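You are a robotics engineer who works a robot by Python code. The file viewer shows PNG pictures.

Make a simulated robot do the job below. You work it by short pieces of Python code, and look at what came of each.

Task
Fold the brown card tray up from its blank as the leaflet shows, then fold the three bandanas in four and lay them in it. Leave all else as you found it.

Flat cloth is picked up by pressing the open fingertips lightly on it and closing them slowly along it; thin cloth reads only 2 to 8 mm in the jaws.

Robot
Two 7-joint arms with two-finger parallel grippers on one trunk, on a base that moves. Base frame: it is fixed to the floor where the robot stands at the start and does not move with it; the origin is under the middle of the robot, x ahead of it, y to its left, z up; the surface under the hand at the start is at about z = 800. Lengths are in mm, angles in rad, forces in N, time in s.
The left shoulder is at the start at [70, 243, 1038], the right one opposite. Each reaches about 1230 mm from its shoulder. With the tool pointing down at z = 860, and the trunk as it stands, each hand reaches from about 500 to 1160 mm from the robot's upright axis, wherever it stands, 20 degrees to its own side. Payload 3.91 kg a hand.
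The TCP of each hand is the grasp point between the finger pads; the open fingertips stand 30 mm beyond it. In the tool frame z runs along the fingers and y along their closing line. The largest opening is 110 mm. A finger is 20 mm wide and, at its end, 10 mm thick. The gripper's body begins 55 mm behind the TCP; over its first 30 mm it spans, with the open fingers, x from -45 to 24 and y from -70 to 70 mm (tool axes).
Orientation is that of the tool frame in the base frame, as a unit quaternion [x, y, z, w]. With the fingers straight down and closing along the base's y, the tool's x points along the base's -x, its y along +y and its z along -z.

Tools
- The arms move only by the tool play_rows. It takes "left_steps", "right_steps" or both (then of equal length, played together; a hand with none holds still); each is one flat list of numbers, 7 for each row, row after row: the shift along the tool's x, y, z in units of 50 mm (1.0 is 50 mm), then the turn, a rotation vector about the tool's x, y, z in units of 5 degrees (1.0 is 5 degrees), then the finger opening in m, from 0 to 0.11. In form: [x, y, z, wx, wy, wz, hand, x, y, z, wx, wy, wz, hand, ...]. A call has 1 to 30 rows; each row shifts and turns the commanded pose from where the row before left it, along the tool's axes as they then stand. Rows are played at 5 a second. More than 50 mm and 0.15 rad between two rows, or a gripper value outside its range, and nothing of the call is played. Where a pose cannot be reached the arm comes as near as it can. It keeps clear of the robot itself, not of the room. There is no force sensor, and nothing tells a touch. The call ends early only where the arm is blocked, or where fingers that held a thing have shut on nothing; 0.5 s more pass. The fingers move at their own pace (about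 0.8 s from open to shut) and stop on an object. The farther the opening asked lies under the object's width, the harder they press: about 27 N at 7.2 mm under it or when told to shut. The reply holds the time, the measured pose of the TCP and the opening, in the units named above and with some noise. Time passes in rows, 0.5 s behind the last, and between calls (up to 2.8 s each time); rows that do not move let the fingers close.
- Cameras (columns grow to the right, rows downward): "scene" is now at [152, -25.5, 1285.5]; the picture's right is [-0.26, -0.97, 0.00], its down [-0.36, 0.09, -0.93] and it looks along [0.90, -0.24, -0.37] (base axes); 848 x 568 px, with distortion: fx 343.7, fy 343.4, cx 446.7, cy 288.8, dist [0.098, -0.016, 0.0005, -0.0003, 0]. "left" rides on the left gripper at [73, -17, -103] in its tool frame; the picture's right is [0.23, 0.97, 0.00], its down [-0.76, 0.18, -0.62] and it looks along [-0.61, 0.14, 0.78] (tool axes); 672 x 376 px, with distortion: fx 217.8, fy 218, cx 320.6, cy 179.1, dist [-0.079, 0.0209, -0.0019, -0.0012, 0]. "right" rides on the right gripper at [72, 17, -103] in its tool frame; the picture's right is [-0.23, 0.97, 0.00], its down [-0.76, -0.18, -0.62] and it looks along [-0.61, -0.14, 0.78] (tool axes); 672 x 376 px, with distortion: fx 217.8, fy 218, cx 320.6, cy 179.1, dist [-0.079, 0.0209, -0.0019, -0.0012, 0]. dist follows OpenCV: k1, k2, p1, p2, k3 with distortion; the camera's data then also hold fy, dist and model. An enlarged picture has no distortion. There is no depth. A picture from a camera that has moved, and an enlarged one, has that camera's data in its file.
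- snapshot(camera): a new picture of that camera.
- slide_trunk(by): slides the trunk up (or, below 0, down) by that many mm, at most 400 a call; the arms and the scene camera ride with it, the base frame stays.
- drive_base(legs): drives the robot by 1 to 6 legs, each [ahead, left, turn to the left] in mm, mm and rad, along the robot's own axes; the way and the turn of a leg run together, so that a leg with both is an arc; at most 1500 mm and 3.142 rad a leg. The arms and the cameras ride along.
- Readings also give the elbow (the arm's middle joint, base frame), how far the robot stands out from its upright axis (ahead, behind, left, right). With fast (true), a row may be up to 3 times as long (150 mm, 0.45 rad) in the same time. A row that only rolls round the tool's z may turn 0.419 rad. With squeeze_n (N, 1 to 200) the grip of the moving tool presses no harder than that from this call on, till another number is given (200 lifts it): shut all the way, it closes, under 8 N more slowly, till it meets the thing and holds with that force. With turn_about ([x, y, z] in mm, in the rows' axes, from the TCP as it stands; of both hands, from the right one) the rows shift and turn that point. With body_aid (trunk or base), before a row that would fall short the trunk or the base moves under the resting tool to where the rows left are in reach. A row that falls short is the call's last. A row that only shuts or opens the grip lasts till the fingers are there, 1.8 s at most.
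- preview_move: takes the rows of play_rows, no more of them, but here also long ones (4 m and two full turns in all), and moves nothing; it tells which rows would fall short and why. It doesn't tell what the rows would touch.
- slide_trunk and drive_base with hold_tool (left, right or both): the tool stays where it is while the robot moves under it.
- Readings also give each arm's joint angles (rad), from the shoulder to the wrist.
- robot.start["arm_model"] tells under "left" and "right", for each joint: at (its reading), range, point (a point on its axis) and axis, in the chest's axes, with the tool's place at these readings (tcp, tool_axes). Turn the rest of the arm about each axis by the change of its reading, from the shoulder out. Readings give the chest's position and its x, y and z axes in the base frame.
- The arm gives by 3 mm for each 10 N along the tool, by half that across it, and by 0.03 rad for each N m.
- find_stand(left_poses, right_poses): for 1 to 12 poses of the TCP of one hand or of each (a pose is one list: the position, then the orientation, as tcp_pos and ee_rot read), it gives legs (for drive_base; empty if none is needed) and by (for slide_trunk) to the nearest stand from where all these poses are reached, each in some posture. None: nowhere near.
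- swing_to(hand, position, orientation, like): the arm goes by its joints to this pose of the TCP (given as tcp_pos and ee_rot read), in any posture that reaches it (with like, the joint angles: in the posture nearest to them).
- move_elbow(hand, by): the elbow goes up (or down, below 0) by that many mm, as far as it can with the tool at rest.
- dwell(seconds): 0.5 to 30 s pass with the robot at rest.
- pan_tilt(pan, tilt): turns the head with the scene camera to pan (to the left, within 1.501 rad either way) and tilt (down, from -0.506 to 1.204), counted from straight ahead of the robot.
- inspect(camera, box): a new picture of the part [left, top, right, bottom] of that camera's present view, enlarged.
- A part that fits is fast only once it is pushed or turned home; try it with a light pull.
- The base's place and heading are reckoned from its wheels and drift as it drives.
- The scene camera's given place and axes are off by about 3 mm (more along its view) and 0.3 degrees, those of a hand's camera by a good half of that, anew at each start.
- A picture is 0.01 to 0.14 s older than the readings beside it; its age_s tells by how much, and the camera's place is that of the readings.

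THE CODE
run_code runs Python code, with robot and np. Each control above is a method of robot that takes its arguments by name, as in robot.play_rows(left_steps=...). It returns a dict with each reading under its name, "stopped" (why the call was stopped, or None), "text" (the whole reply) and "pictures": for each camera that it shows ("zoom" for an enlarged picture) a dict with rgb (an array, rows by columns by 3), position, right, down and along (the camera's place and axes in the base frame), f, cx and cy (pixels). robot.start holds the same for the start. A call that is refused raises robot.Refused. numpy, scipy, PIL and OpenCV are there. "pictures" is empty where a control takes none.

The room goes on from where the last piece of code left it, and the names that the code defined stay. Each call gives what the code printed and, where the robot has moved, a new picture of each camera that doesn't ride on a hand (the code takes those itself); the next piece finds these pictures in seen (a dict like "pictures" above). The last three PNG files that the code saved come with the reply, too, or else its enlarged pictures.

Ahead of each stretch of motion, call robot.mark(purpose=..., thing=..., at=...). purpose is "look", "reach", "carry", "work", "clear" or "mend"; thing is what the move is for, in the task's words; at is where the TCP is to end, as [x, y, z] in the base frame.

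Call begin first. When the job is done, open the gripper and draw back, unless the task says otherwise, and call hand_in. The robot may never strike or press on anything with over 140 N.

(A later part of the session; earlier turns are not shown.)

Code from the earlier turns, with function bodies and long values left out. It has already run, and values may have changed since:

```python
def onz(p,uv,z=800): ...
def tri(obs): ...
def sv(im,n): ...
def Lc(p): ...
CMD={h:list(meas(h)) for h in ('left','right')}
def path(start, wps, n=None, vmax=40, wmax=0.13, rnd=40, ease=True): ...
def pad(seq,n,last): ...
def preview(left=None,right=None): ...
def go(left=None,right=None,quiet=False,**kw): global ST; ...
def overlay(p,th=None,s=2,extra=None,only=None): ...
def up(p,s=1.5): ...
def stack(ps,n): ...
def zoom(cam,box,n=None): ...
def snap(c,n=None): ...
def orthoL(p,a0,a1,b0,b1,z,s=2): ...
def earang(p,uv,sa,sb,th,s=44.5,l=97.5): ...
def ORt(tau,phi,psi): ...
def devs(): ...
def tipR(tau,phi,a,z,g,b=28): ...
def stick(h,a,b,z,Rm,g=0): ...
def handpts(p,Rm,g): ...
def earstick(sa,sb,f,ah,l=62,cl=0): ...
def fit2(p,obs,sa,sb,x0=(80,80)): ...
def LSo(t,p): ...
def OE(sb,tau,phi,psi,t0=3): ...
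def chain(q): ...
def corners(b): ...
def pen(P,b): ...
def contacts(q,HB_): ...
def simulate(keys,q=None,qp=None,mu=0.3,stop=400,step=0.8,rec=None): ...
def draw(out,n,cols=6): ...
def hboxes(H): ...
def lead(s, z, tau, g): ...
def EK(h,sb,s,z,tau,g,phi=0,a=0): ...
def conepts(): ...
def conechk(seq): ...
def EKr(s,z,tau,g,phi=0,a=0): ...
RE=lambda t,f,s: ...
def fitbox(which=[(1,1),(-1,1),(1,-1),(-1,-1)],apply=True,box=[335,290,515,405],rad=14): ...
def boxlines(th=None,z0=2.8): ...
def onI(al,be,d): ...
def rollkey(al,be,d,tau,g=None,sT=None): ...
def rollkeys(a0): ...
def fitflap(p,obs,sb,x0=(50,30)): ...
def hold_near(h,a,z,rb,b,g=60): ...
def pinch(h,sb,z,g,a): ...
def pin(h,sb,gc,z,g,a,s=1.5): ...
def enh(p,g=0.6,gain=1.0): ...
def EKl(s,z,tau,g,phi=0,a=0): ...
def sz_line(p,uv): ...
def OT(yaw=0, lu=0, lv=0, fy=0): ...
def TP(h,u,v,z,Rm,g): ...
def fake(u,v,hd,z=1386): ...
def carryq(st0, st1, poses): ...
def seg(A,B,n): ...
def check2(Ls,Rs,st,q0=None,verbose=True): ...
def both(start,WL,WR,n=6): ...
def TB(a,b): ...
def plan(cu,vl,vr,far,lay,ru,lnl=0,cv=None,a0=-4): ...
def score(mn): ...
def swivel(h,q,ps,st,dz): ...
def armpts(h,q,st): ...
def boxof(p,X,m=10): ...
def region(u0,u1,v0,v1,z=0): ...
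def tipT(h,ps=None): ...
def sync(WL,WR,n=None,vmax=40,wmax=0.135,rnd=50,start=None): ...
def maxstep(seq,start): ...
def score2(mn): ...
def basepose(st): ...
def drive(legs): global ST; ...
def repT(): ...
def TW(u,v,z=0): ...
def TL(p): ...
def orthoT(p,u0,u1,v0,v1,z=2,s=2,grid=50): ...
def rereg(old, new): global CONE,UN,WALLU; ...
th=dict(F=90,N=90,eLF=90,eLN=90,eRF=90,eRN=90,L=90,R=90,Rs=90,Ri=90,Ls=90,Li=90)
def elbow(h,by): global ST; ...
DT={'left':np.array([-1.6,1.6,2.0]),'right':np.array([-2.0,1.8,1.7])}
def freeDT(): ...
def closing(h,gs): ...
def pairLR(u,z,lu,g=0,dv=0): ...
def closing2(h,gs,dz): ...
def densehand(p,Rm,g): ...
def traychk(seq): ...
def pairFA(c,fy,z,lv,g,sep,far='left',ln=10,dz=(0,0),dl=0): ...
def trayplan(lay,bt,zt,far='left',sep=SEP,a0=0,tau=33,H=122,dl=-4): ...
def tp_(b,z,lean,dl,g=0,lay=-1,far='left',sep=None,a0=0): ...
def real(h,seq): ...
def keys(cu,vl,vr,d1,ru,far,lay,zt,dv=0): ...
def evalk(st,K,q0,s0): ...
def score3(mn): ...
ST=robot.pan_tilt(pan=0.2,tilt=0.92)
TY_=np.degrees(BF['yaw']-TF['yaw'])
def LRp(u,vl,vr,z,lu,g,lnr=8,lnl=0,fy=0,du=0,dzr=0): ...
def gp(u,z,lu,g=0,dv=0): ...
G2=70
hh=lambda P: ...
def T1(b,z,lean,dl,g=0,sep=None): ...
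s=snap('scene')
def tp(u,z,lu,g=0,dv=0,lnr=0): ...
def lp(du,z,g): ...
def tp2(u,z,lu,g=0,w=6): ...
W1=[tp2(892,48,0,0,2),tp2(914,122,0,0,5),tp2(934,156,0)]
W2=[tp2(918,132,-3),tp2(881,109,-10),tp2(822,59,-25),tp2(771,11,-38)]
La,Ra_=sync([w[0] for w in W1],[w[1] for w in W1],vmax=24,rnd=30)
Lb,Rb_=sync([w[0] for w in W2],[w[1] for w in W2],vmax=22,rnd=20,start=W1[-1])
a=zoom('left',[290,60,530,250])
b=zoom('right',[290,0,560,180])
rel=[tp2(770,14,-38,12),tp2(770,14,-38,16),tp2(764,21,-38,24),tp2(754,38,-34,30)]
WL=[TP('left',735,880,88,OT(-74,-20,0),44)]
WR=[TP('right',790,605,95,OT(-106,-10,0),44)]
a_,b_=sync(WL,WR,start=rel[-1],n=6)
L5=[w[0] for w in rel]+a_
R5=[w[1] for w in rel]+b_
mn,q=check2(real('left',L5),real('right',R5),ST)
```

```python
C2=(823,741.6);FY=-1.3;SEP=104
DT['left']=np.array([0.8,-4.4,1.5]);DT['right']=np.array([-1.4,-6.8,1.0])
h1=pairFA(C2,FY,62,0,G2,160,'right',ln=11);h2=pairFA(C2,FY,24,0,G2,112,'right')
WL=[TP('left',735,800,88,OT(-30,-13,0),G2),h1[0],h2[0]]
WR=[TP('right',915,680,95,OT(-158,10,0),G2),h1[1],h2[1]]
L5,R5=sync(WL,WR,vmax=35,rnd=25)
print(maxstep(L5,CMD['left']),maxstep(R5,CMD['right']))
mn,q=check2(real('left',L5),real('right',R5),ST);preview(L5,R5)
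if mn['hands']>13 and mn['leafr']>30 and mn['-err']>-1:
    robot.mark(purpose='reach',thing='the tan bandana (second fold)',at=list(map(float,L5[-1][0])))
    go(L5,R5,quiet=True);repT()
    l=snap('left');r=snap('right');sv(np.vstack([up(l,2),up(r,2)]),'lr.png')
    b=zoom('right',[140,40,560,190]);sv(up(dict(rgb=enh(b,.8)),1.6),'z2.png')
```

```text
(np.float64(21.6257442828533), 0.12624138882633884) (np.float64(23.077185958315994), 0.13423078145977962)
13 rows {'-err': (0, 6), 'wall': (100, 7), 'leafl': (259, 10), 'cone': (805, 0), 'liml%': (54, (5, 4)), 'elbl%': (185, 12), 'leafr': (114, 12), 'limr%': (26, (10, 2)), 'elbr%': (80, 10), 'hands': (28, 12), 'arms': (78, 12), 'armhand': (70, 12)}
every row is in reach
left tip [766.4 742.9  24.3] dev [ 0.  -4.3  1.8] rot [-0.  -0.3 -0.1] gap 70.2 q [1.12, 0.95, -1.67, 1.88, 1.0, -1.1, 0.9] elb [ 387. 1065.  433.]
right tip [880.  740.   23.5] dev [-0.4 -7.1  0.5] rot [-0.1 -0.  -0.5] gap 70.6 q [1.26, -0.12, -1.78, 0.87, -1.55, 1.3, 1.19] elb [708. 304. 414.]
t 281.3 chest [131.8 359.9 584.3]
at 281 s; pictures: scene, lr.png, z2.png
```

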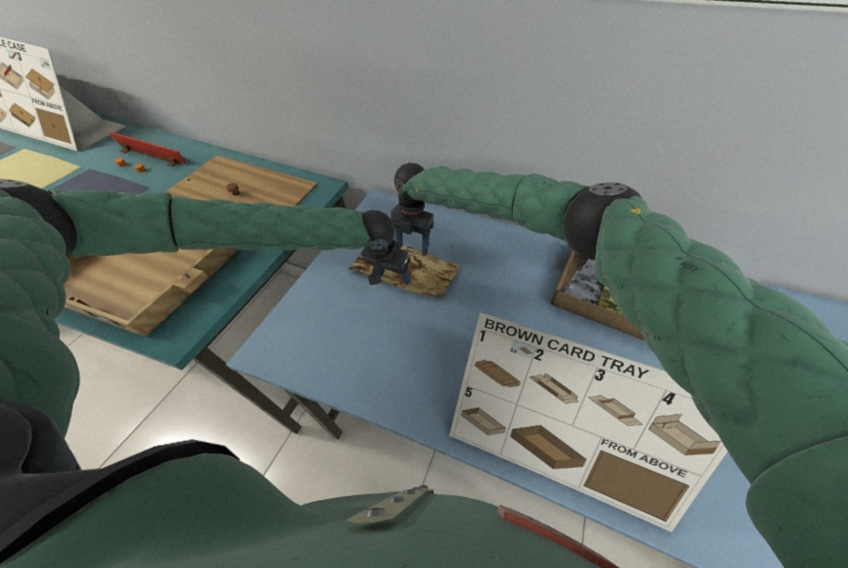

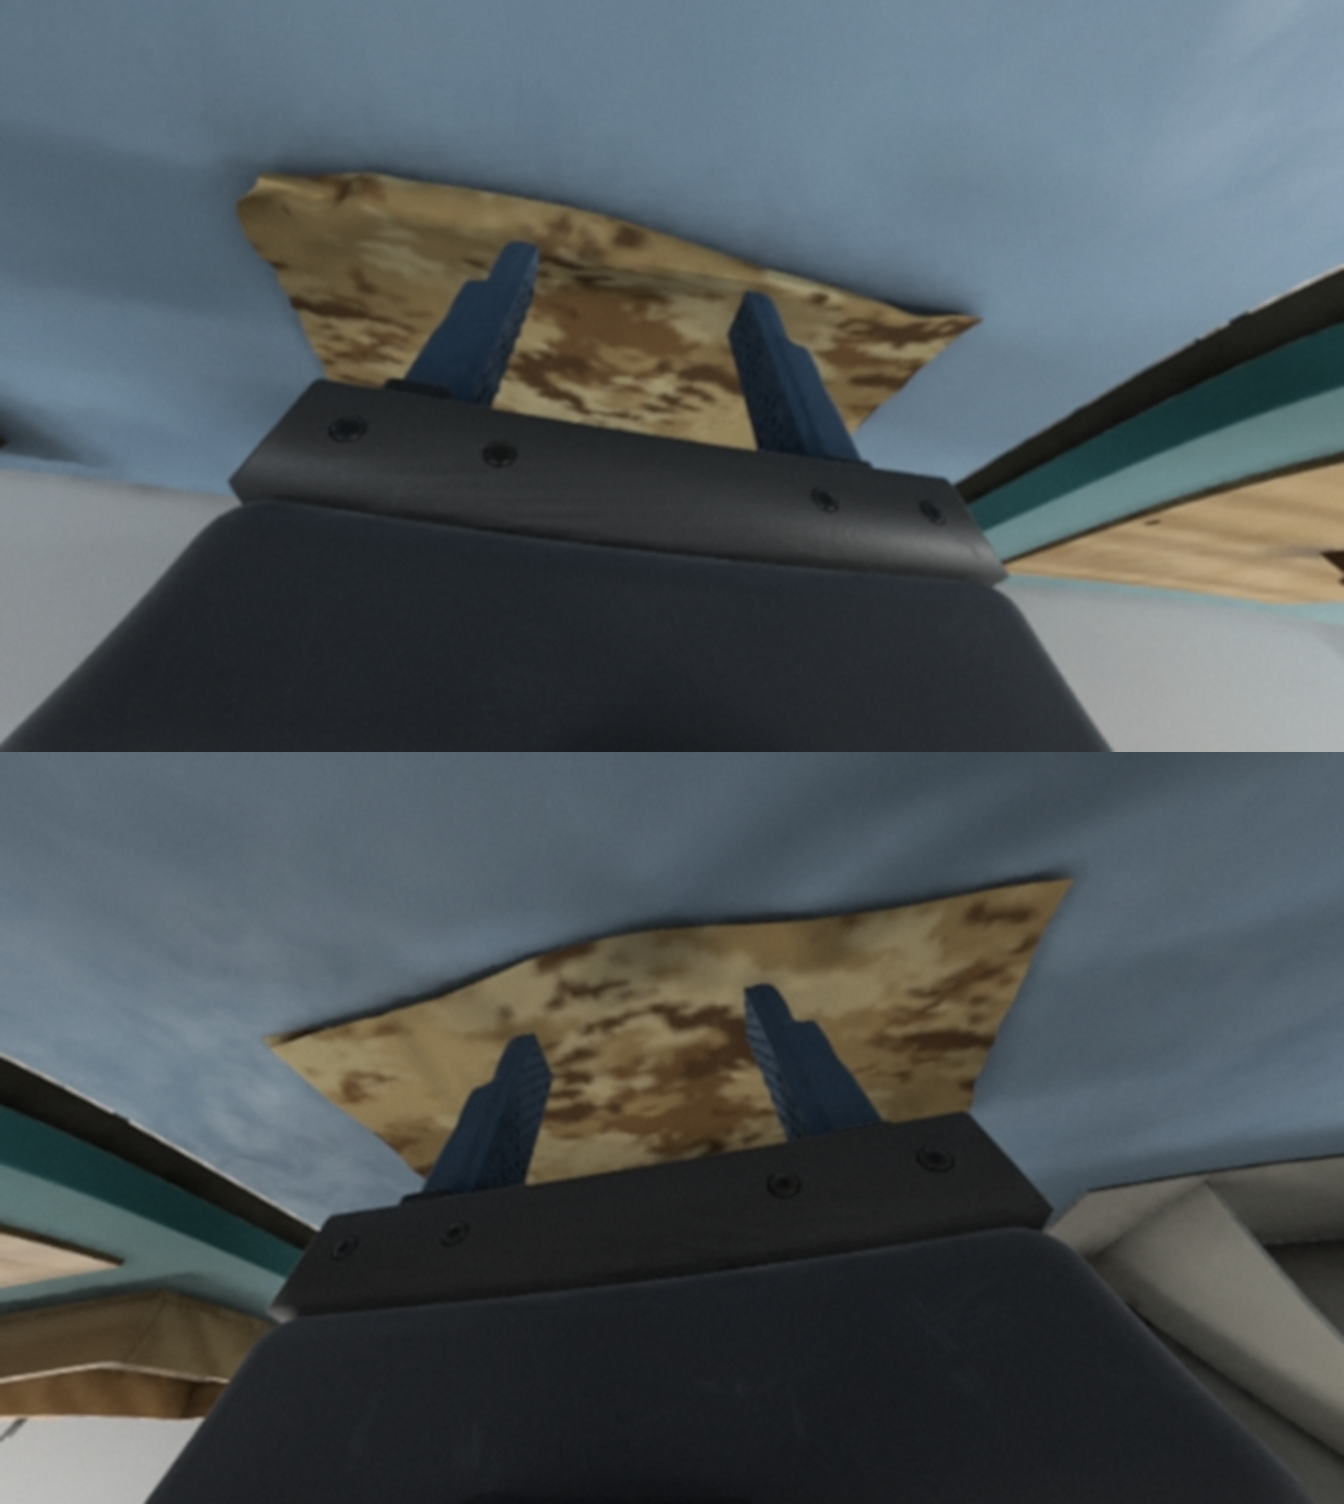

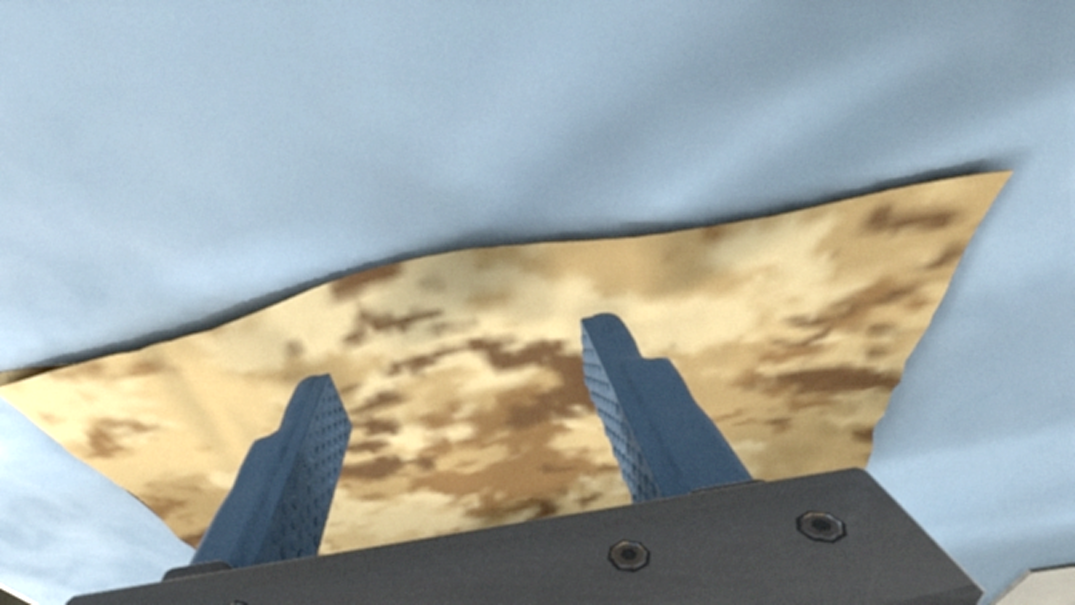

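```python
freeDT()
print('right cam',[TL(x) for x in onz(r,hh([[270,1047-752],[1072,880-752]]),803)])
print('left cam',[TL(x) for x in onz(l,hh([[236,205],[985,320]]),806)])
C2=(821,741.6);SEP=100
dn=[pairFA(C2,FY,z,0,G2,SEP,'right') for z in(12,4,-0.6)]
mn,q=check2(real('left',[w[0] for w in dn]),real('right',[w[1] for w in dn]),ST)
robot.mark(purpose='work',thing='the tan bandana (second fold)',at=list(map(float,dn[-1][0][0])))
if mn['hands']>12:
    go([w[0] for w in dn],[w[1] for w in dn],quiet=True);repT()
    cl=[pairFA(C2,FY,z,0,g,SEP,'right') for z,g in((-0.6,64),(-0.6,58),(-0.6,52),(-0.6,46),(-0.6,40),(-0.6,34),(-0.6,28),(-0.4,22),(0.2,15),(1.0,0),(1.8,0),(2.6,0),(3.4,0))]
    go([w[0] for w in cl],[w[1] for w in cl],quiet=True);repT()
    l=snap('left');r=snap('right');stack([l,r],'lr.png')
    a=zoom('left',[265,75,385,175]);b=zoom('right',[260,60,380,160])
    sv(np.hstack([enh(a,.8),enh(b,.8)]),'z2.png')
    Z=zoom('scene',boxof(s,region(730,930,570,910)),'z.png')
```

```text
right cam [array([903.8, 892.3,   3. ]), array([889. , 590.7,   3. ])]
left cam [array([772.6, 593.4,   6. ]), array([758.7, 890.2,   6. ])]
3 rows {'-err': (0, 2), 'wall': (149, 0), 'leafl': (267, 2), 'cone': (922, 2), 'liml%': (68, (0, 4)), 'elbl%': (181, 2), 'leafr': (102, 2), 'limr%': (26, (2, 2)), 'elbr%': (82, 2), 'hands': (16, 0), 'arms': (68, 2), 'armhand': (61, 2)}
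left tip [771.4 742.2   3.2] dev [ 0.2 -4.9  5.5] rot [ 0.1 -0.4 -0.1] gap 70.1 q [1.11, 0.93, -1.69, 1.84, 0.99, -1.07, 0.89] elb [ 394. 1058.  426.]
right tip [871.9 740.8   3.4] dev [ 0.4 -6.8  4.5] rot [-0.  -0.2 -0.4] gap 69.4 q [1.23, -0.13, -1.79, 0.85, -1.56, 1.28, 1.19] elb [701. 309. 403.]
t 282.6 chest [129.6 358.6 585.2]
left tip [771.2 742.3   3.6] dev [ 0.3 -4.9  2. ] rot [0.1 0.1 0.1] gap 7.7 q [1.11, 0.93, -1.68, 1.84, 1.0, -1.08, 0.89] elb [ 395. 1058.  426.]
right tip [870.8 740.8   3.8] dev [-0.6 -6.8  0.9] rot [-0.  -0.1 -0.3] gap 3.4 q [1.24, -0.13, -1.79, 0.87, -1.56, 1.28, 1.19] elb [703. 307. 404.]
t 292.3 chest [131.6 359.8 584.9]
[(376, 672, 3), (376, 672, 3)]
at 292 s; pictures: scene, lr.png, z2.png, z.png
```

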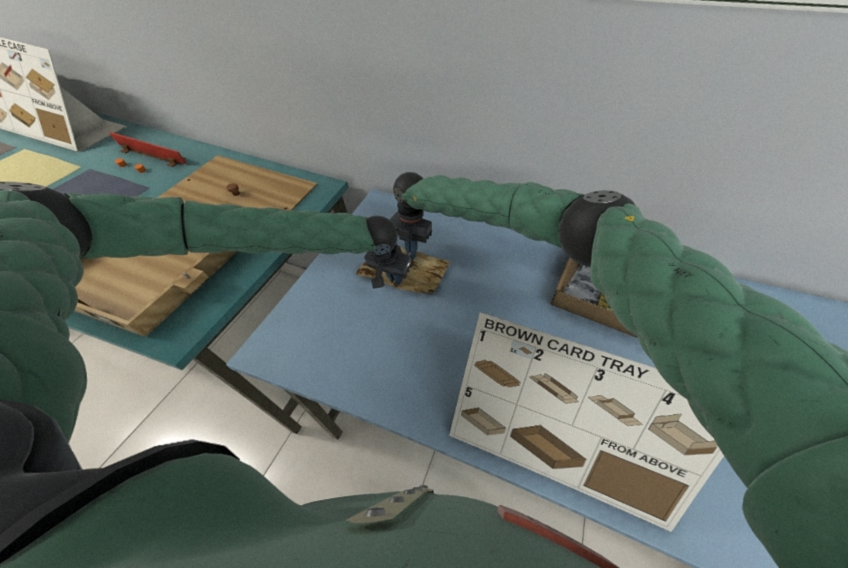

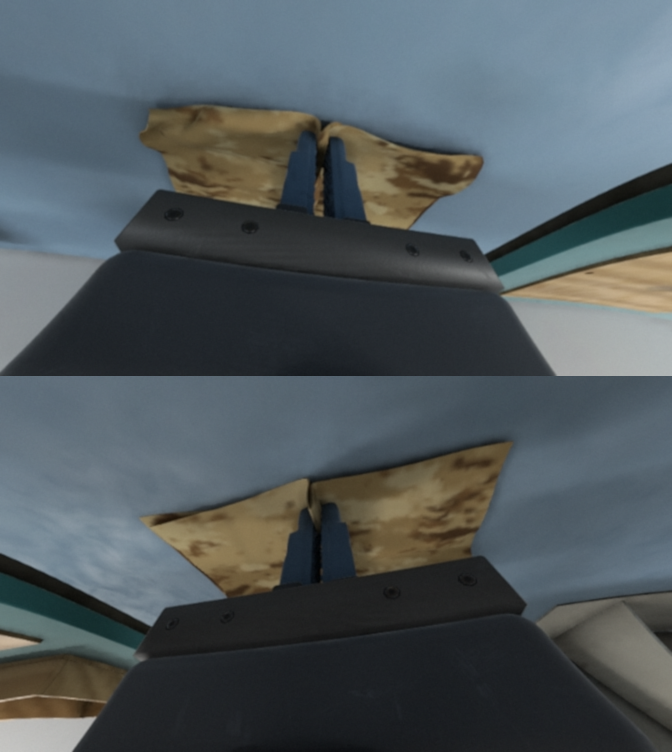

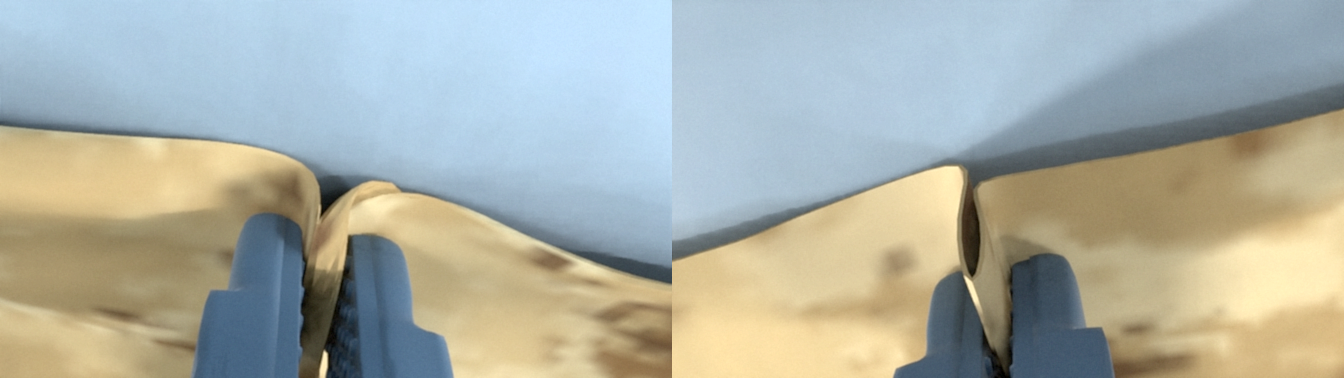

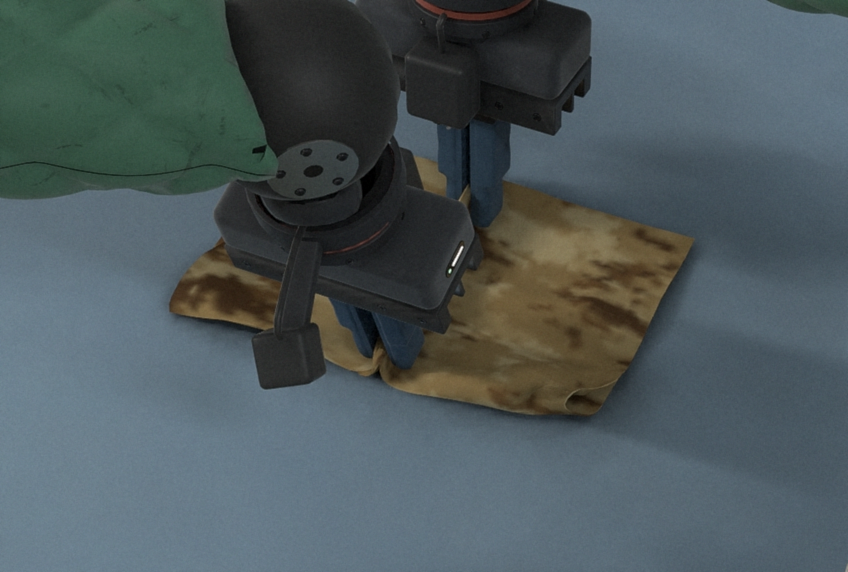

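```python
car=[pairFA(C2,FY,110,0,0,SEP,'right'),pairFA((826,725),FY,160,0,0,SEP,'right')]
La,Ra_=sync([w[0] for w in car],[w[1] for w in car],vmax=24,rnd=30)
mn,q=check2(real('left',La),real('right',Ra_),ST)
robot.mark(purpose='work',thing='the tan bandana (second fold)',at=list(map(float,La[-1][0])))
go(La,Ra_,quiet=True);repT()
a=zoom('left',[230,20,420,175]);b=zoom('right',[230,10,420,170])
sv(np.hstack([enh(a,.8),enh(b,.8)]),'z2.png')
Z=zoom('scene',[330,180,490,320],'z.png')
```

```text
9 rows {'-err': (0, 1), 'wall': (144, 8), 'leafl': (243, 8), 'cone': (924, 0), 'liml%': (53, (8, 4)), 'elbl%': (183, 0), 'leafr': (111, 0), 'limr%': (27, (0, 2)), 'elbr%': (84, 0), 'hands': (16, 4), 'arms': (68, 0), 'armhand': (61, 0)}
left tip [775.2 725.7 160.6] dev [-0.8 -4.8  2.3] rot [ 0.   0.  -0.2] gap 2.9 q [1.28, 0.99, -1.61, 2.01, 1.15, -1.27, 0.9] elb [ 391. 1078.  489.]
right tip [876.  724.4 160. ] dev [-0.4 -6.5  0.4] rot [-0.2 -0.  -0.2] gap 3.4 q [1.4, -0.02, -1.72, 1.12, -1.5, 1.41, 1.31] elb [744. 254. 490.]
t 294.6 chest [132.  359.6 584.6]
at 295 s; pictures: scene, z2.png, z.png
```

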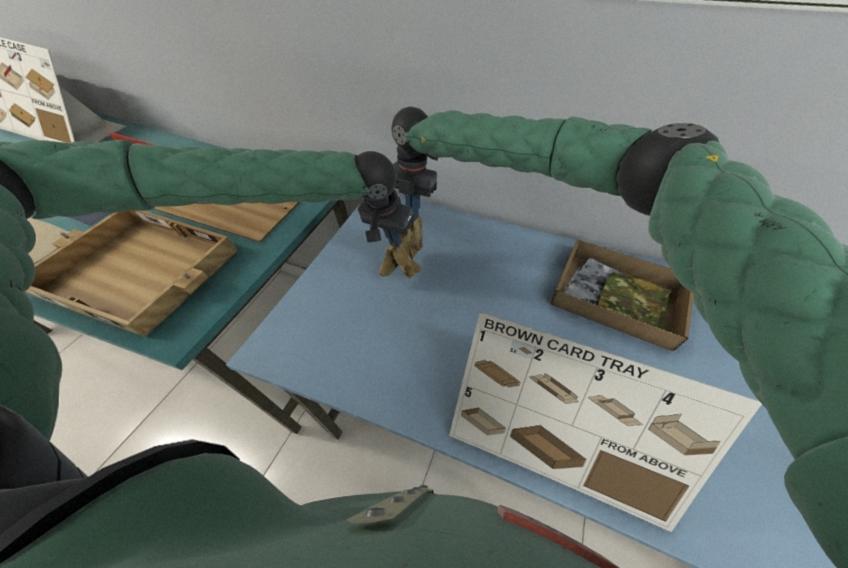

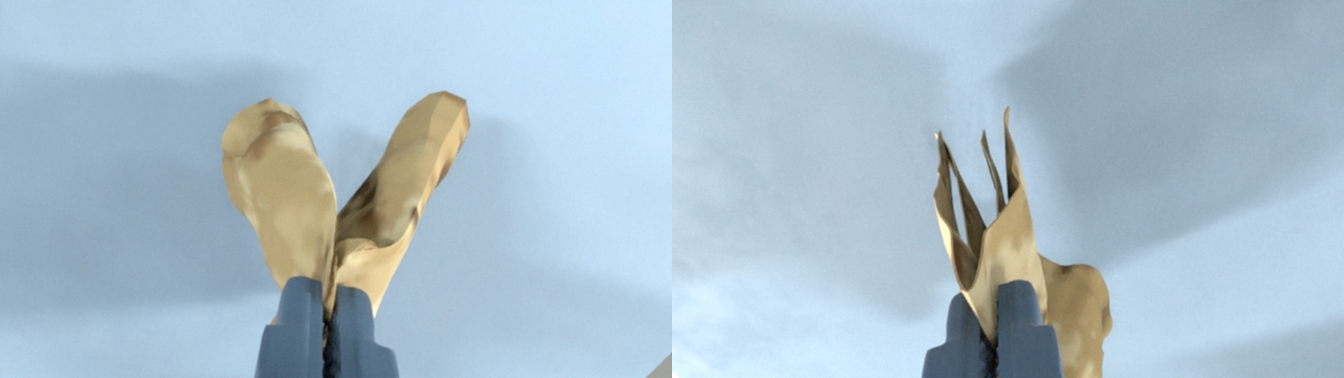

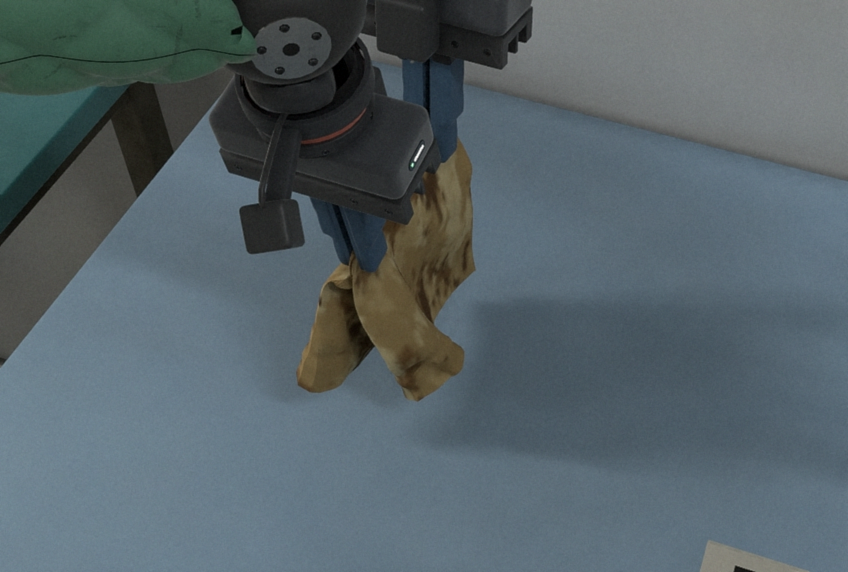

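```python
c0=(tipT('left')+tipT('right'))/2
for n,obs in [('near R',[(a,(262,104)),(Z,(425,395))]),('near L',[(a,(448,97)),(Z,(308,388))]),('far R',[(b,(336,107)),(Z,(476,270))])]:
    X,e=tri(obs);print(n,TL(X)-c0,e)
DT['left']=np.array([-0.9,-4.9,1.8]);DT['right']=np.array([-2.5,-7.2,1.8])
def T1(b,z,lean,dl,g=0,sep=None): return tp_(b,z,lean,dl,g,1,'right',sep or SEP,a0=-4)
car=[pairFA((880,600),-4,218,0,0,SEP,'right'),T1(-150,226,2,-3),T1(120,226,13,-4),T1(200,216,20,-4)]
way=[T1(198,168,22,-4),T1(140,158,25,-3),T1(88,134,29,-1),T1(46,96,33,0),T1(-4,48,38,0)]
La,Ra_=sync([w[0] for w in car],[w[1] for w in car],vmax=36,rnd=60)
Lb,Rb_=sync([w[0] for w in way],[w[1] for w in way],vmax=22,rnd=25,start=car[-1])
mn,q=check2(real('left',La),real('right',Ra_),ST);mn2,q=check2(real('left',Lb),real('right',Rb_),ST,q)
print(traychk(real('left',Lb[-5:])),traychk(real('right',Rb_[-5:])))
preview(La,Ra_)
if min(mn['wall'],mn2['wall'],mn['leafl'],mn2['leafl'],mn['armhand'],mn2['armhand'])>20 and min(mn['-err'],mn2['-err'])>-1:
    robot.mark(purpose='carry',thing='the tan bandana into the tray',at=list(map(float,Lb[-1][0])))
    go(La,Ra_,quiet=True);repT()
    if min(ST['left_finger_gap'],ST['right_finger_gap'])>1.2 and not ST['stopped']:
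        go(Lb,Rb_,quiet=True);repT()
    a=zoom('left',[120,0,420,190]);b=zoom('right',[250,0,550,190]);c_=zoom('scene',[540,225,720,360])
    sv(np.hstack([enh(a,.7),enh(b,.7)]),'z2.png');sv(enh(c_,.8),'z3.png')
```

```text
near R [ -61.1  -33.4 -111.1] [2.2, 2.2]
near L [ -81.4   41.4 -110.9] [0.9, 0.9]
far R [  67.4  -15.8 -123. ] [1.1, 1.1]
24 rows {'-err': (0, 1), 'wall': (35, 13), 'leafl': (115, 23), 'cone': (241, 23), 'liml%': (16, (23, 2)), 'elbl%': (126, 23), 'leafr': (189, 0), 'limr%': (41, (0, 2)), 'elbr%': (112, 0), 'hands': (15, 1), 'arms': (32, 23), 'armhand': (27, 23)}
16 rows {'-err': (0, 13), 'wall': (31, 15), 'leafl': (87, 10), 'cone': (230, 1), 'liml%': (16, (0, 2)), 'elbl%': (125, 1), 'leafr': (176, 15), 'limr%': (31, (15, 6)), 'elbr%': (123, 15), 'hands': (16, 11), 'arms': (33, 0), 'armhand': (28, 0)}
[41. 37. 22. 12.  9.] [49. 41. 26. 19. 17.]
every row is in reach
left tip [855.5 -35.3 214.9] dev [-1.1 -6.1  0.7] rot [ 0.2 -0.2 -0.3] gap 2.9 q [1.23, -0.22, -1.51, 1.32, 1.07, -1.21, 1.31] elb [658. 529. 416.]
right tip [952.6 -45.5 216.8] dev [-4.9 -7.7  2.6] rot [-0.3  0.2 -0.6] gap 2.7 q [1.59, 1.03, -1.89, 1.64, -1.73, 1.61, 0.92] elb [ 600. -269.  580.]
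t 301.3 chest [133.7 345.5 585.2]
left tip [877.5 167.8  47.1] dev [-1.  -5.8  0.9] rot [ 0.1  0.  -0.1] gap 2.9 q [0.97, 0.17, -1.45, 1.43, 1.24, -0.85, 0.93] elb [583. 729. 286.]
right tip [975.2 157.1  49.1] dev [-4.4 -8.1  3. ] rot [ 0.2 -0.1 -0.3] gap 2.7 q [1.38, 0.53, -1.97, 1.28, -1.75, 1.71, 1.15] elb [732. -44. 480.]
t 305.2 chest [134.5 350.8 584.2]
at 305 s; pictures: scene, z2.png, z3.png
```

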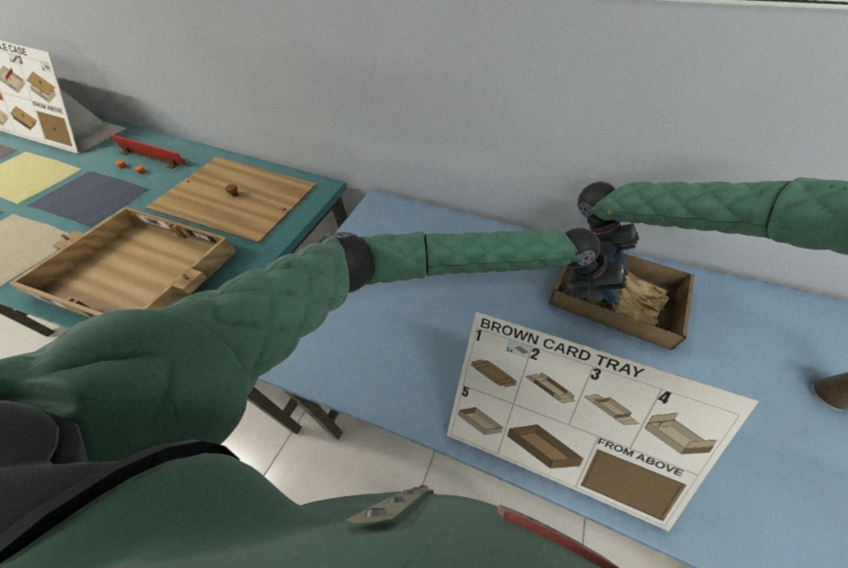

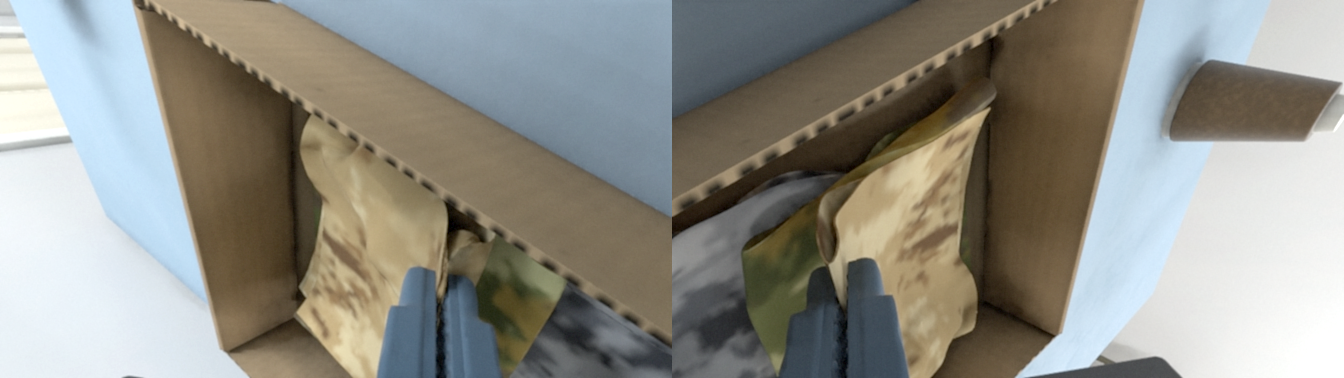

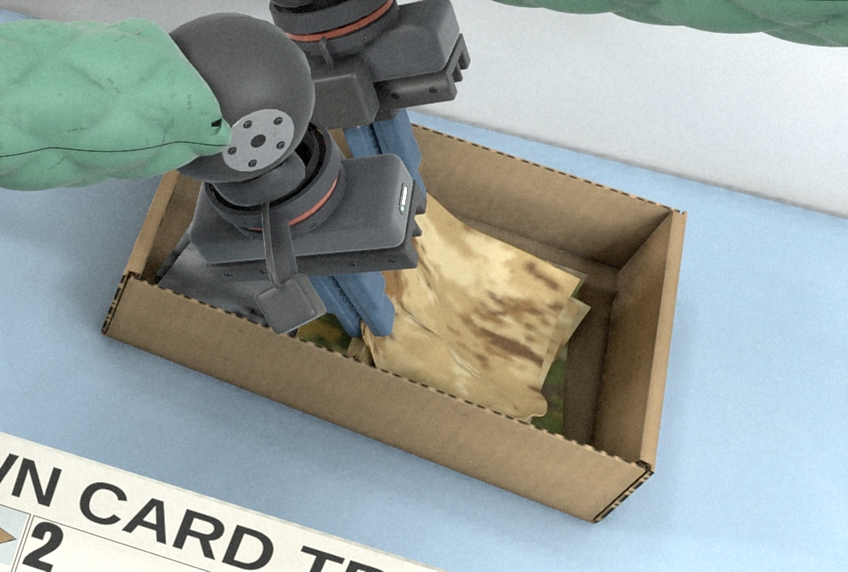

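```python
DT['left']=np.array([-1.0,-5.8,0.9]);DT['right']=np.array([-4.4,-8.1,3.0])
rel=[T1(-10,44,38,0.5),T1(-16,42,38,1),T1(-17,43,38,1,14),T1(-17,43,38,1,22),T1(-24,51,38,1,26),T1(-33,68,34,0,32),T1(-40,96,27,-1,38,108),T1(-46,124,20,-3,44,120),T1(-54,144,13,-4,48,134)]
Lr=[w[0] for w in rel];Rr=[w[1] for w in rel]
mn2,q=check2(real('left',Lr),real('right',Rr),ST);tc=traychk(real('left',Lr)),traychk(real('right',Rr));print(tc,maxstep(Lr,CMD['left']))
if mn2['wall']>18 and min(min(tc[0]),min(tc[1]))>=4:
    robot.mark(purpose='clear',thing='the tan bandana',at=list(map(float,Lr[-1][0])))
    go(Lr,Rr,quiet=True);repT()
    a=zoom('left',[150,10,450,200]);b=zoom('right',[220,0,520,190]);c_=zoom('scene',[540,225,720,360])
    sv(np.hstack([enh(a,.7),enh(b,.7)]),'z2.png');sv(enh(c_,.8),'z3.png')
    sv(np.vstack([orthoL(p,-110,110,-150,150,6,2.5)[0] for p in(a,b)]),'t.png')
```

```text
9 rows {'-err': (0, 8), 'wall': (25, 8), 'leafl': (101, 0), 'cone': (413, 3), 'liml%': (57, (0, 2)), 'elbl%': (139, 1), 'leafr': (168, 1), 'limr%': (28, (4, 6)), 'elbr%': (120, 1), 'hands': (16, 5), 'arms': (56, 1), 'armhand': (42, 4)}
(array([ 9.,  9.,  9.,  9., 11., 28., 37., 54., 73.]), array([15., 12., 11., 11., 11., 28., 44., 59., 77.])) (np.float64(30.331635623687045), 0.12705592171094302)
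left tip [865.1 219.5 144. ] dev [-2.1 -6.6  0.9] rot [ 0.3 -0.2  0.1] gap 47.8 q [1.21, 0.18, -1.57, 1.64, 1.04, -1.23, 1.25] elb [636. 744. 394.]
right tip [999.5 205.2 143.7] dev [-4.2 -8.8  2.7] rot [ 0.1 -0.  -0.6] gap 48.3 q [1.45, 0.68, -1.8, 1.45, -1.66, 1.5, 1.09] elb [ 710. -113.  524.]
t 308.3 chest [134.3 349.8 585.5]
at 308 s; pictures: scene, z2.png, z3.png, t.png
```

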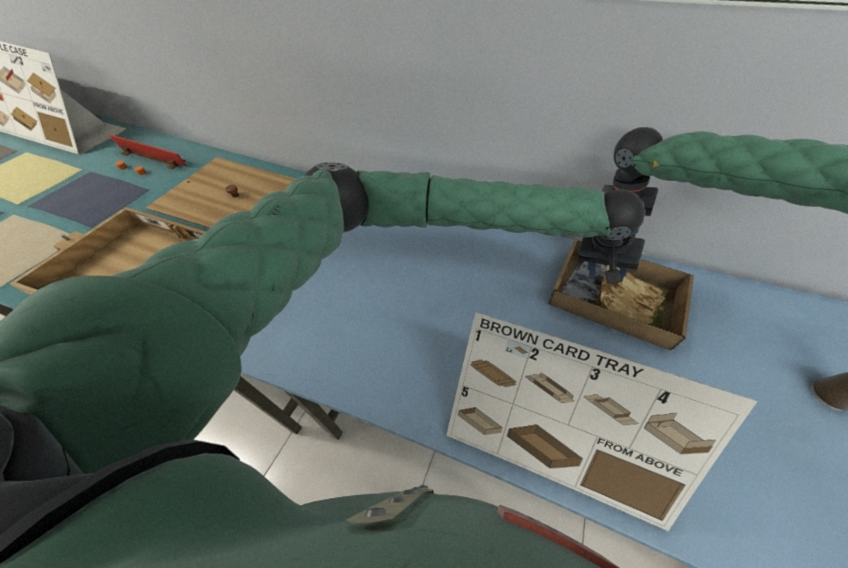

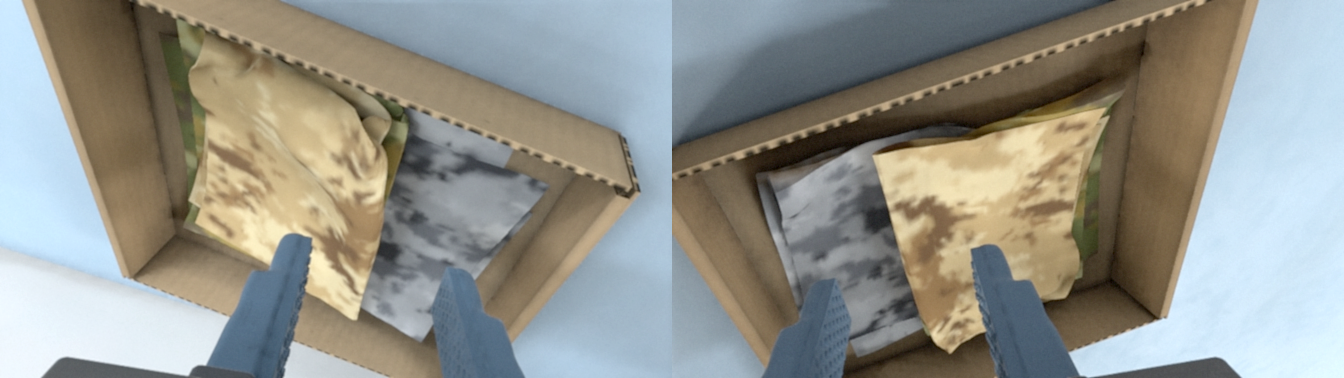

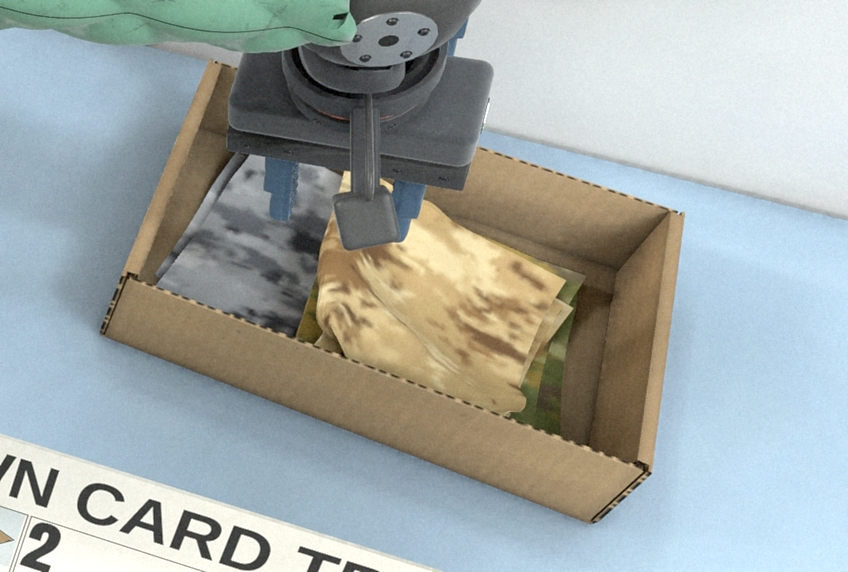

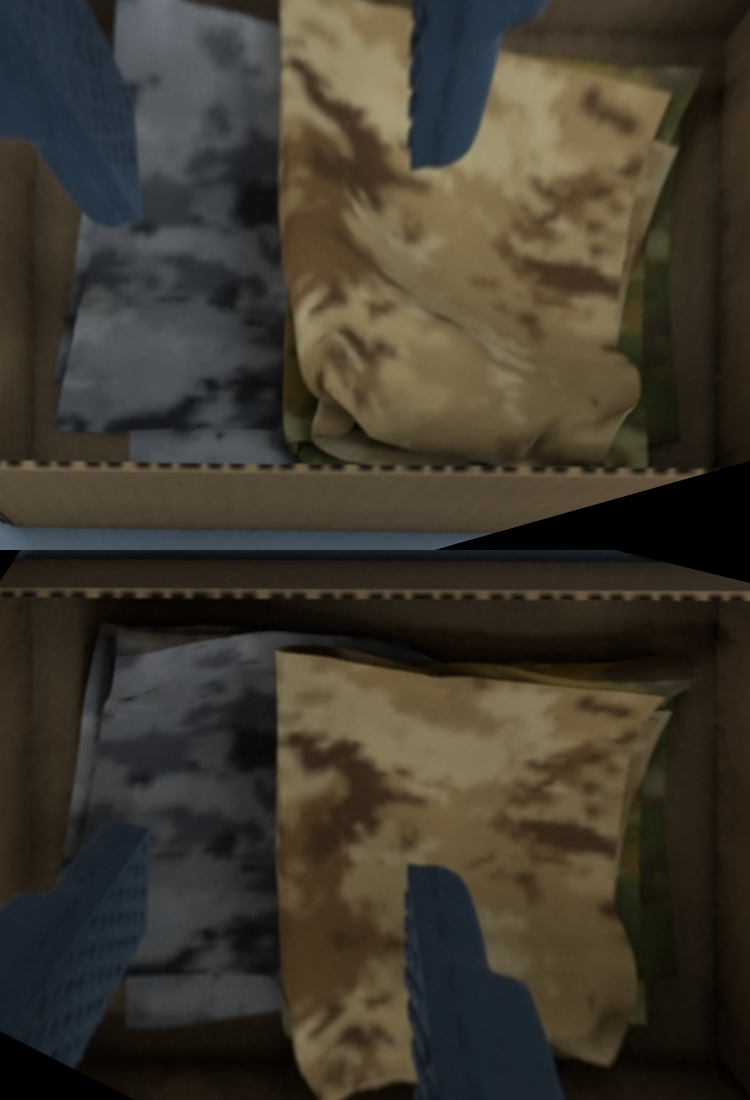

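```python
for n,u1,u2 in [('tan ridge far',(356,319),(202,155)),('tan ridge near',(362,118),(278,351)),('tan near trailing',(193,66),(396,294)),('tan top corner',(194,224),(435,109)),('tan low corner',(188,203),(437,116)),('grey bottom corner',(511,148),(186,356))]:
    X,e=tri([(a,u1),(b,u2)]);print(n,Lc(X),e)
a2=zoom('left',[350,60,430,140]);b2=zoom('right',[230,70,350,190]);a3=zoom('left',[205,10,350,130]);b3=zoom('right',[370,20,460,110])
sv(np.vstack([np.hstack([enh(a2,.7),enh(b2,.7)]),np.hstack([enh(a3,.8),enh(b3,.8)])]),'z2.png')
c2=zoom('scene',[555,255,615,305]);sv(enh(c2,.7),'z3.png')
```

```text
tan ridge far [79.2 41.5 38.7] [0.4, 0.4]
tan ridge near [-77.8  20.5  41.5] [4.8, 4.8]
tan near trailing [-68.9 -81.3  33.9] [1.7, 1.7]
tan top corner [  56.1 -105.7   23.4] [0.8, 0.8]
tan low corner [  47.2 -115.7   12.4] [1.1, 1.1]
grey bottom corner [-76.3  97.1  10.6] [0.8, 0.8]
at 308 s; pictures: z2.png, z3.png
```

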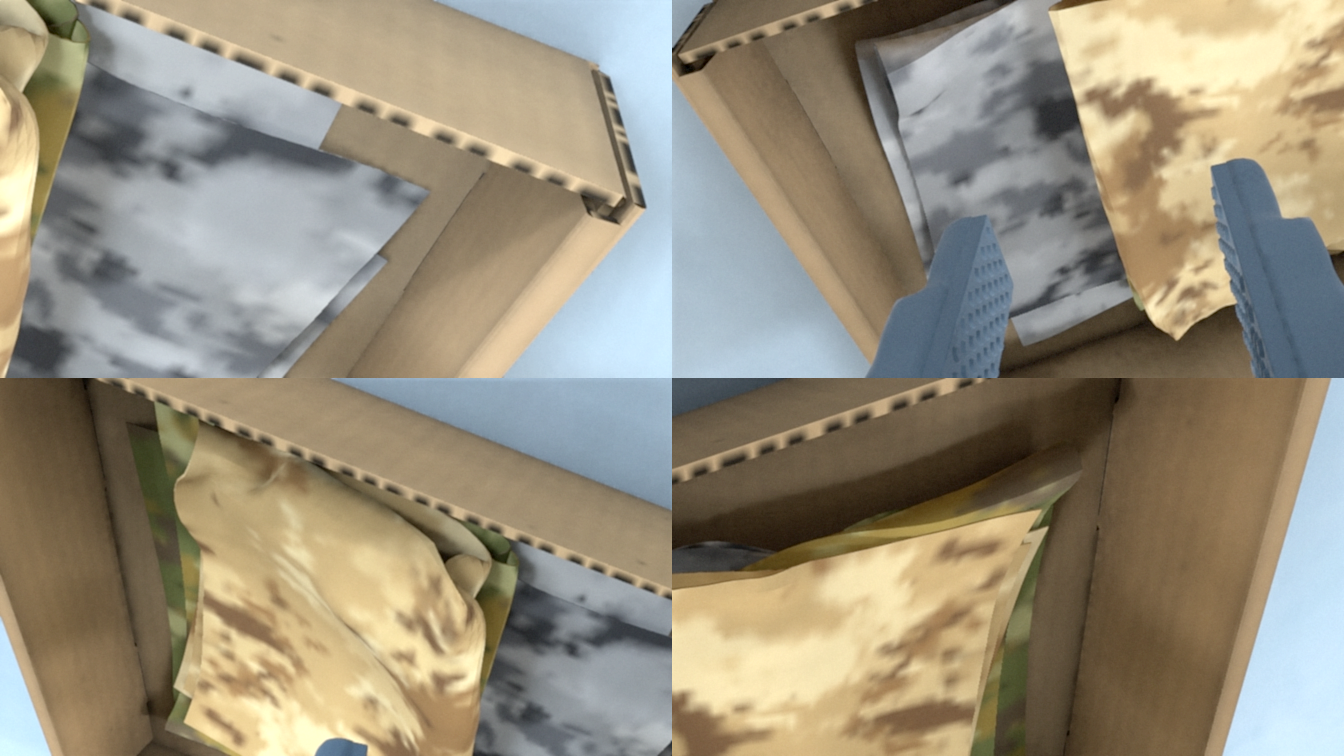

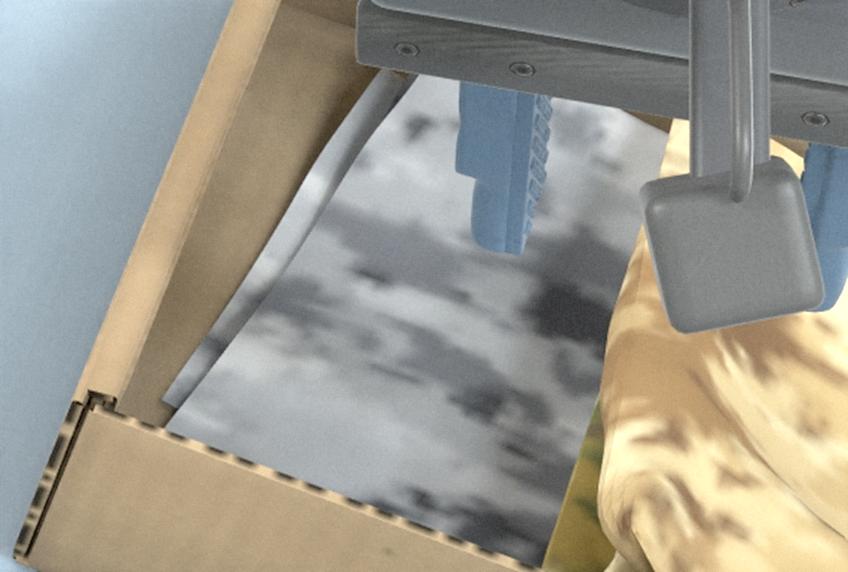

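```python
for n,p,uv,z in [('L4',a2,(431,189),806),('L2',a2,(388,262),804),('L1 edge x L4 edge',a2,(320,150),804),('L1 at rim',a2,(341,104),804),('L4 trailing',a2,(265,376),807),('L2 trailing',a2,(281,376),804),('L4 near edge',a2,(88,58),808),('L1 corner',b2,(1023-672,346),804),('L1 near edge',b2,(1135-672,300),804)]:
    print(n,Lc(onz(p,[uv],z)[0]))
im,AA,BB=orthoL(a2,-110,30,20,150,5,5);im2,_,_=orthoL(b2,-110,30,20,150,5,5)
sv(np.hstack([enh(dict(rgb=im),.7),enh(dict(rgb=im2),.7)]),'t.png')
Zt=zoom('scene',[535,225,715,360]);sv(overlay(Zt,th,1.3,only=['F','N','pR','pL']),'o.png')
```

```text
L4 [-63.  128.3   6. ]
L2 [-39.9 129.5   4. ]
L1 edge x L4 edge [-61.6  99.2   4. ]
L1 at rim [-73.7  98.7   4. ]
L4 trailing [  6.7 115.2   7. ]
L2 trailing [  6.8 120.2   4. ]
L4 near edge [-64.8  36.7   8. ]
L1 corner [-82.9  99.7   4. ]
L1 near edge [-78.6  36.2   4. ]
at 308 s; pictures: t.png, o.png
```

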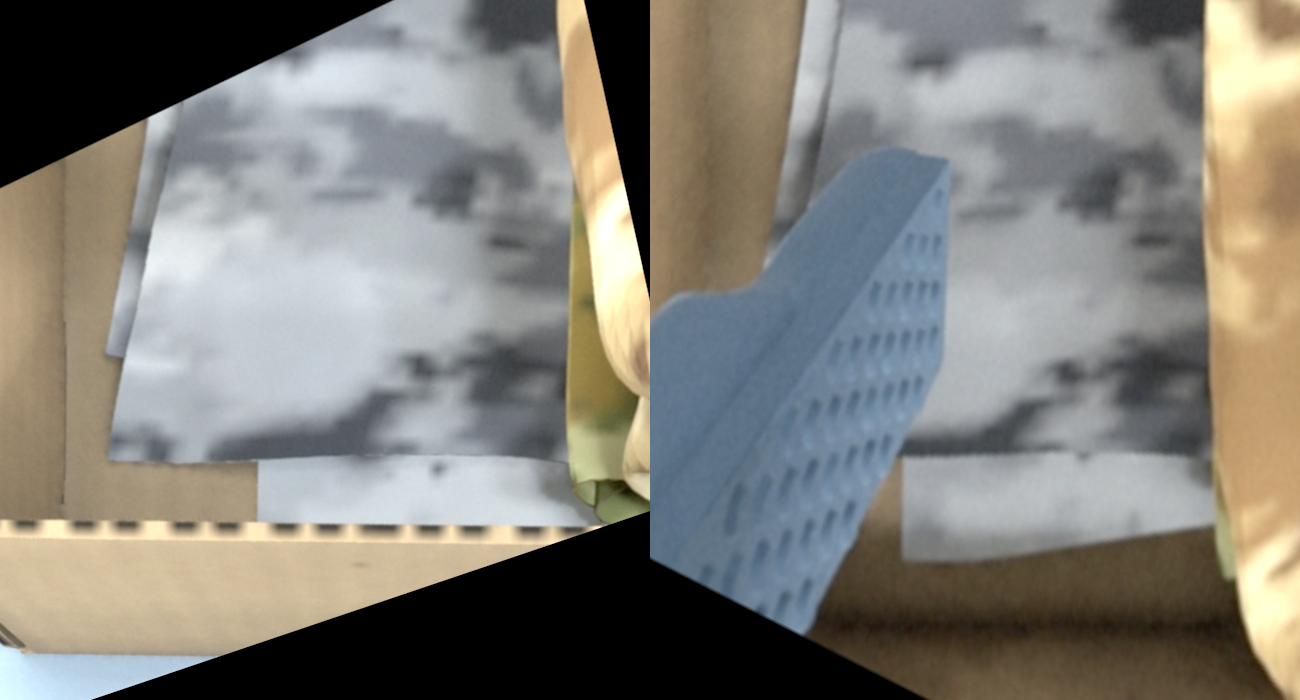

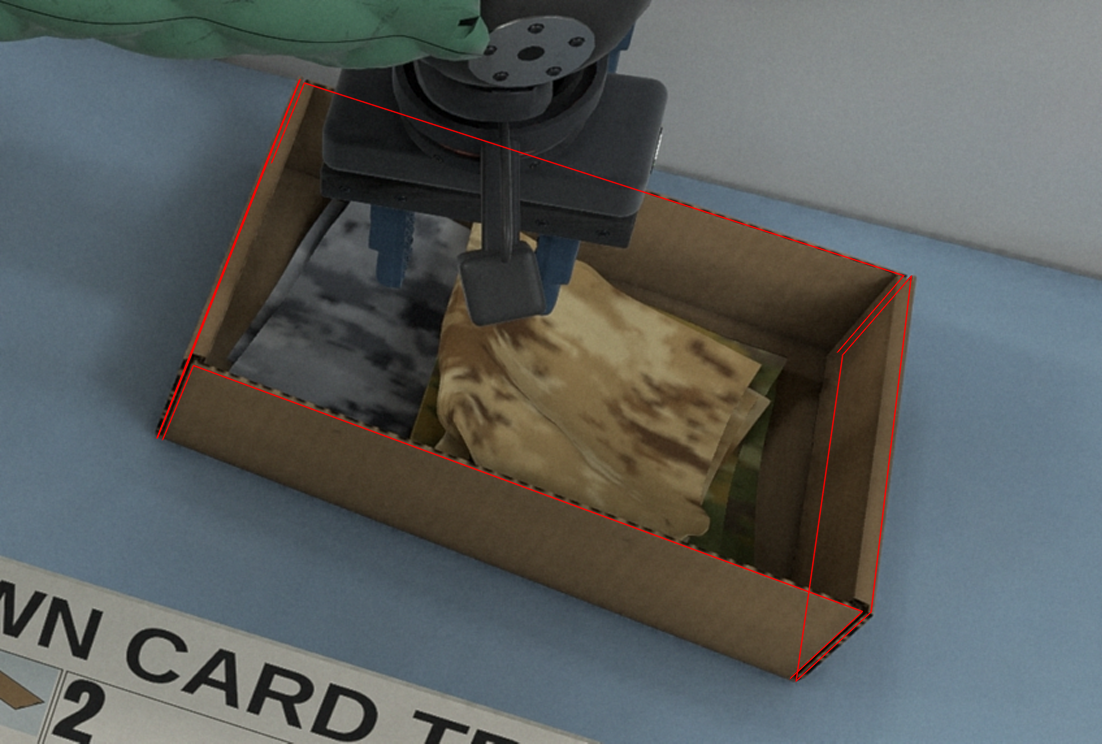

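```python
PH=31.;dd=np.array([np.cos(np.radians(PH)),np.sin(np.radians(PH))]);PA=np.array([-75.,86.5]);GN=50
RN=OT(-(90-PH),-0.9*dd[0],-0.9*dd[1],TY_)
def NP(g,z,gc=None): return TP('left',*TB(*(PA+dd*(gc or g)/2)),z,RN,g)
DT['left']=np.array([-1.2,-5.8,1.3])
L1=path(CMD['left'],[TP('left',*TB(-56,95),118,OT(-40,-4,3,TY_),GN),NP(GN,84),NP(GN,22)],vmax=26,wmax=0.135,rnd=20)
RF=TP('right',790,-70,270,OT(-150,0,0),60)
R1=path(CMD['right'],[TP('right',985,110,200,OT(-180,3,4),54),RF],vmax=34,rnd=40)
n=max(len(L1)+2,len(R1));L1=pad([tuple(CMD['left'])]*2+L1,n,None);R1=pad(R1,n,None)
print(maxstep(L1,CMD['left']),maxstep(R1,CMD['right']))
mn,q=check2(real('left',L1),real('right',R1),ST);print(traychk(real('left',L1+[NP(GN,4),NP(28,4)])))
preview(L1,R1)
```

```text
(np.float64(23.676291379422818), 0.1238251192245443) (np.float64(31.391085587244277), 0.06014350679633502)
15 rows {'-err': (0, 1), 'wall': (29, 0), 'leafl': (137, 14), 'cone': (214, 13), 'liml%': (46, (14, 2)), 'elbl%': (129, 14), 'leafr': (175, 13), 'limr%': (45, (13, 4)), 'elbr%': (145, 0), 'hands': (45, 1), 'arms': (90, 0), 'armhand': (77, 0)}
[73. 73. 73. 72. 69. 64. 59. 54. 48. 37. 26. 13.  8.  7.  7.  7.  7.]
every row is in reach
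at 308 s; pictures: scene
```

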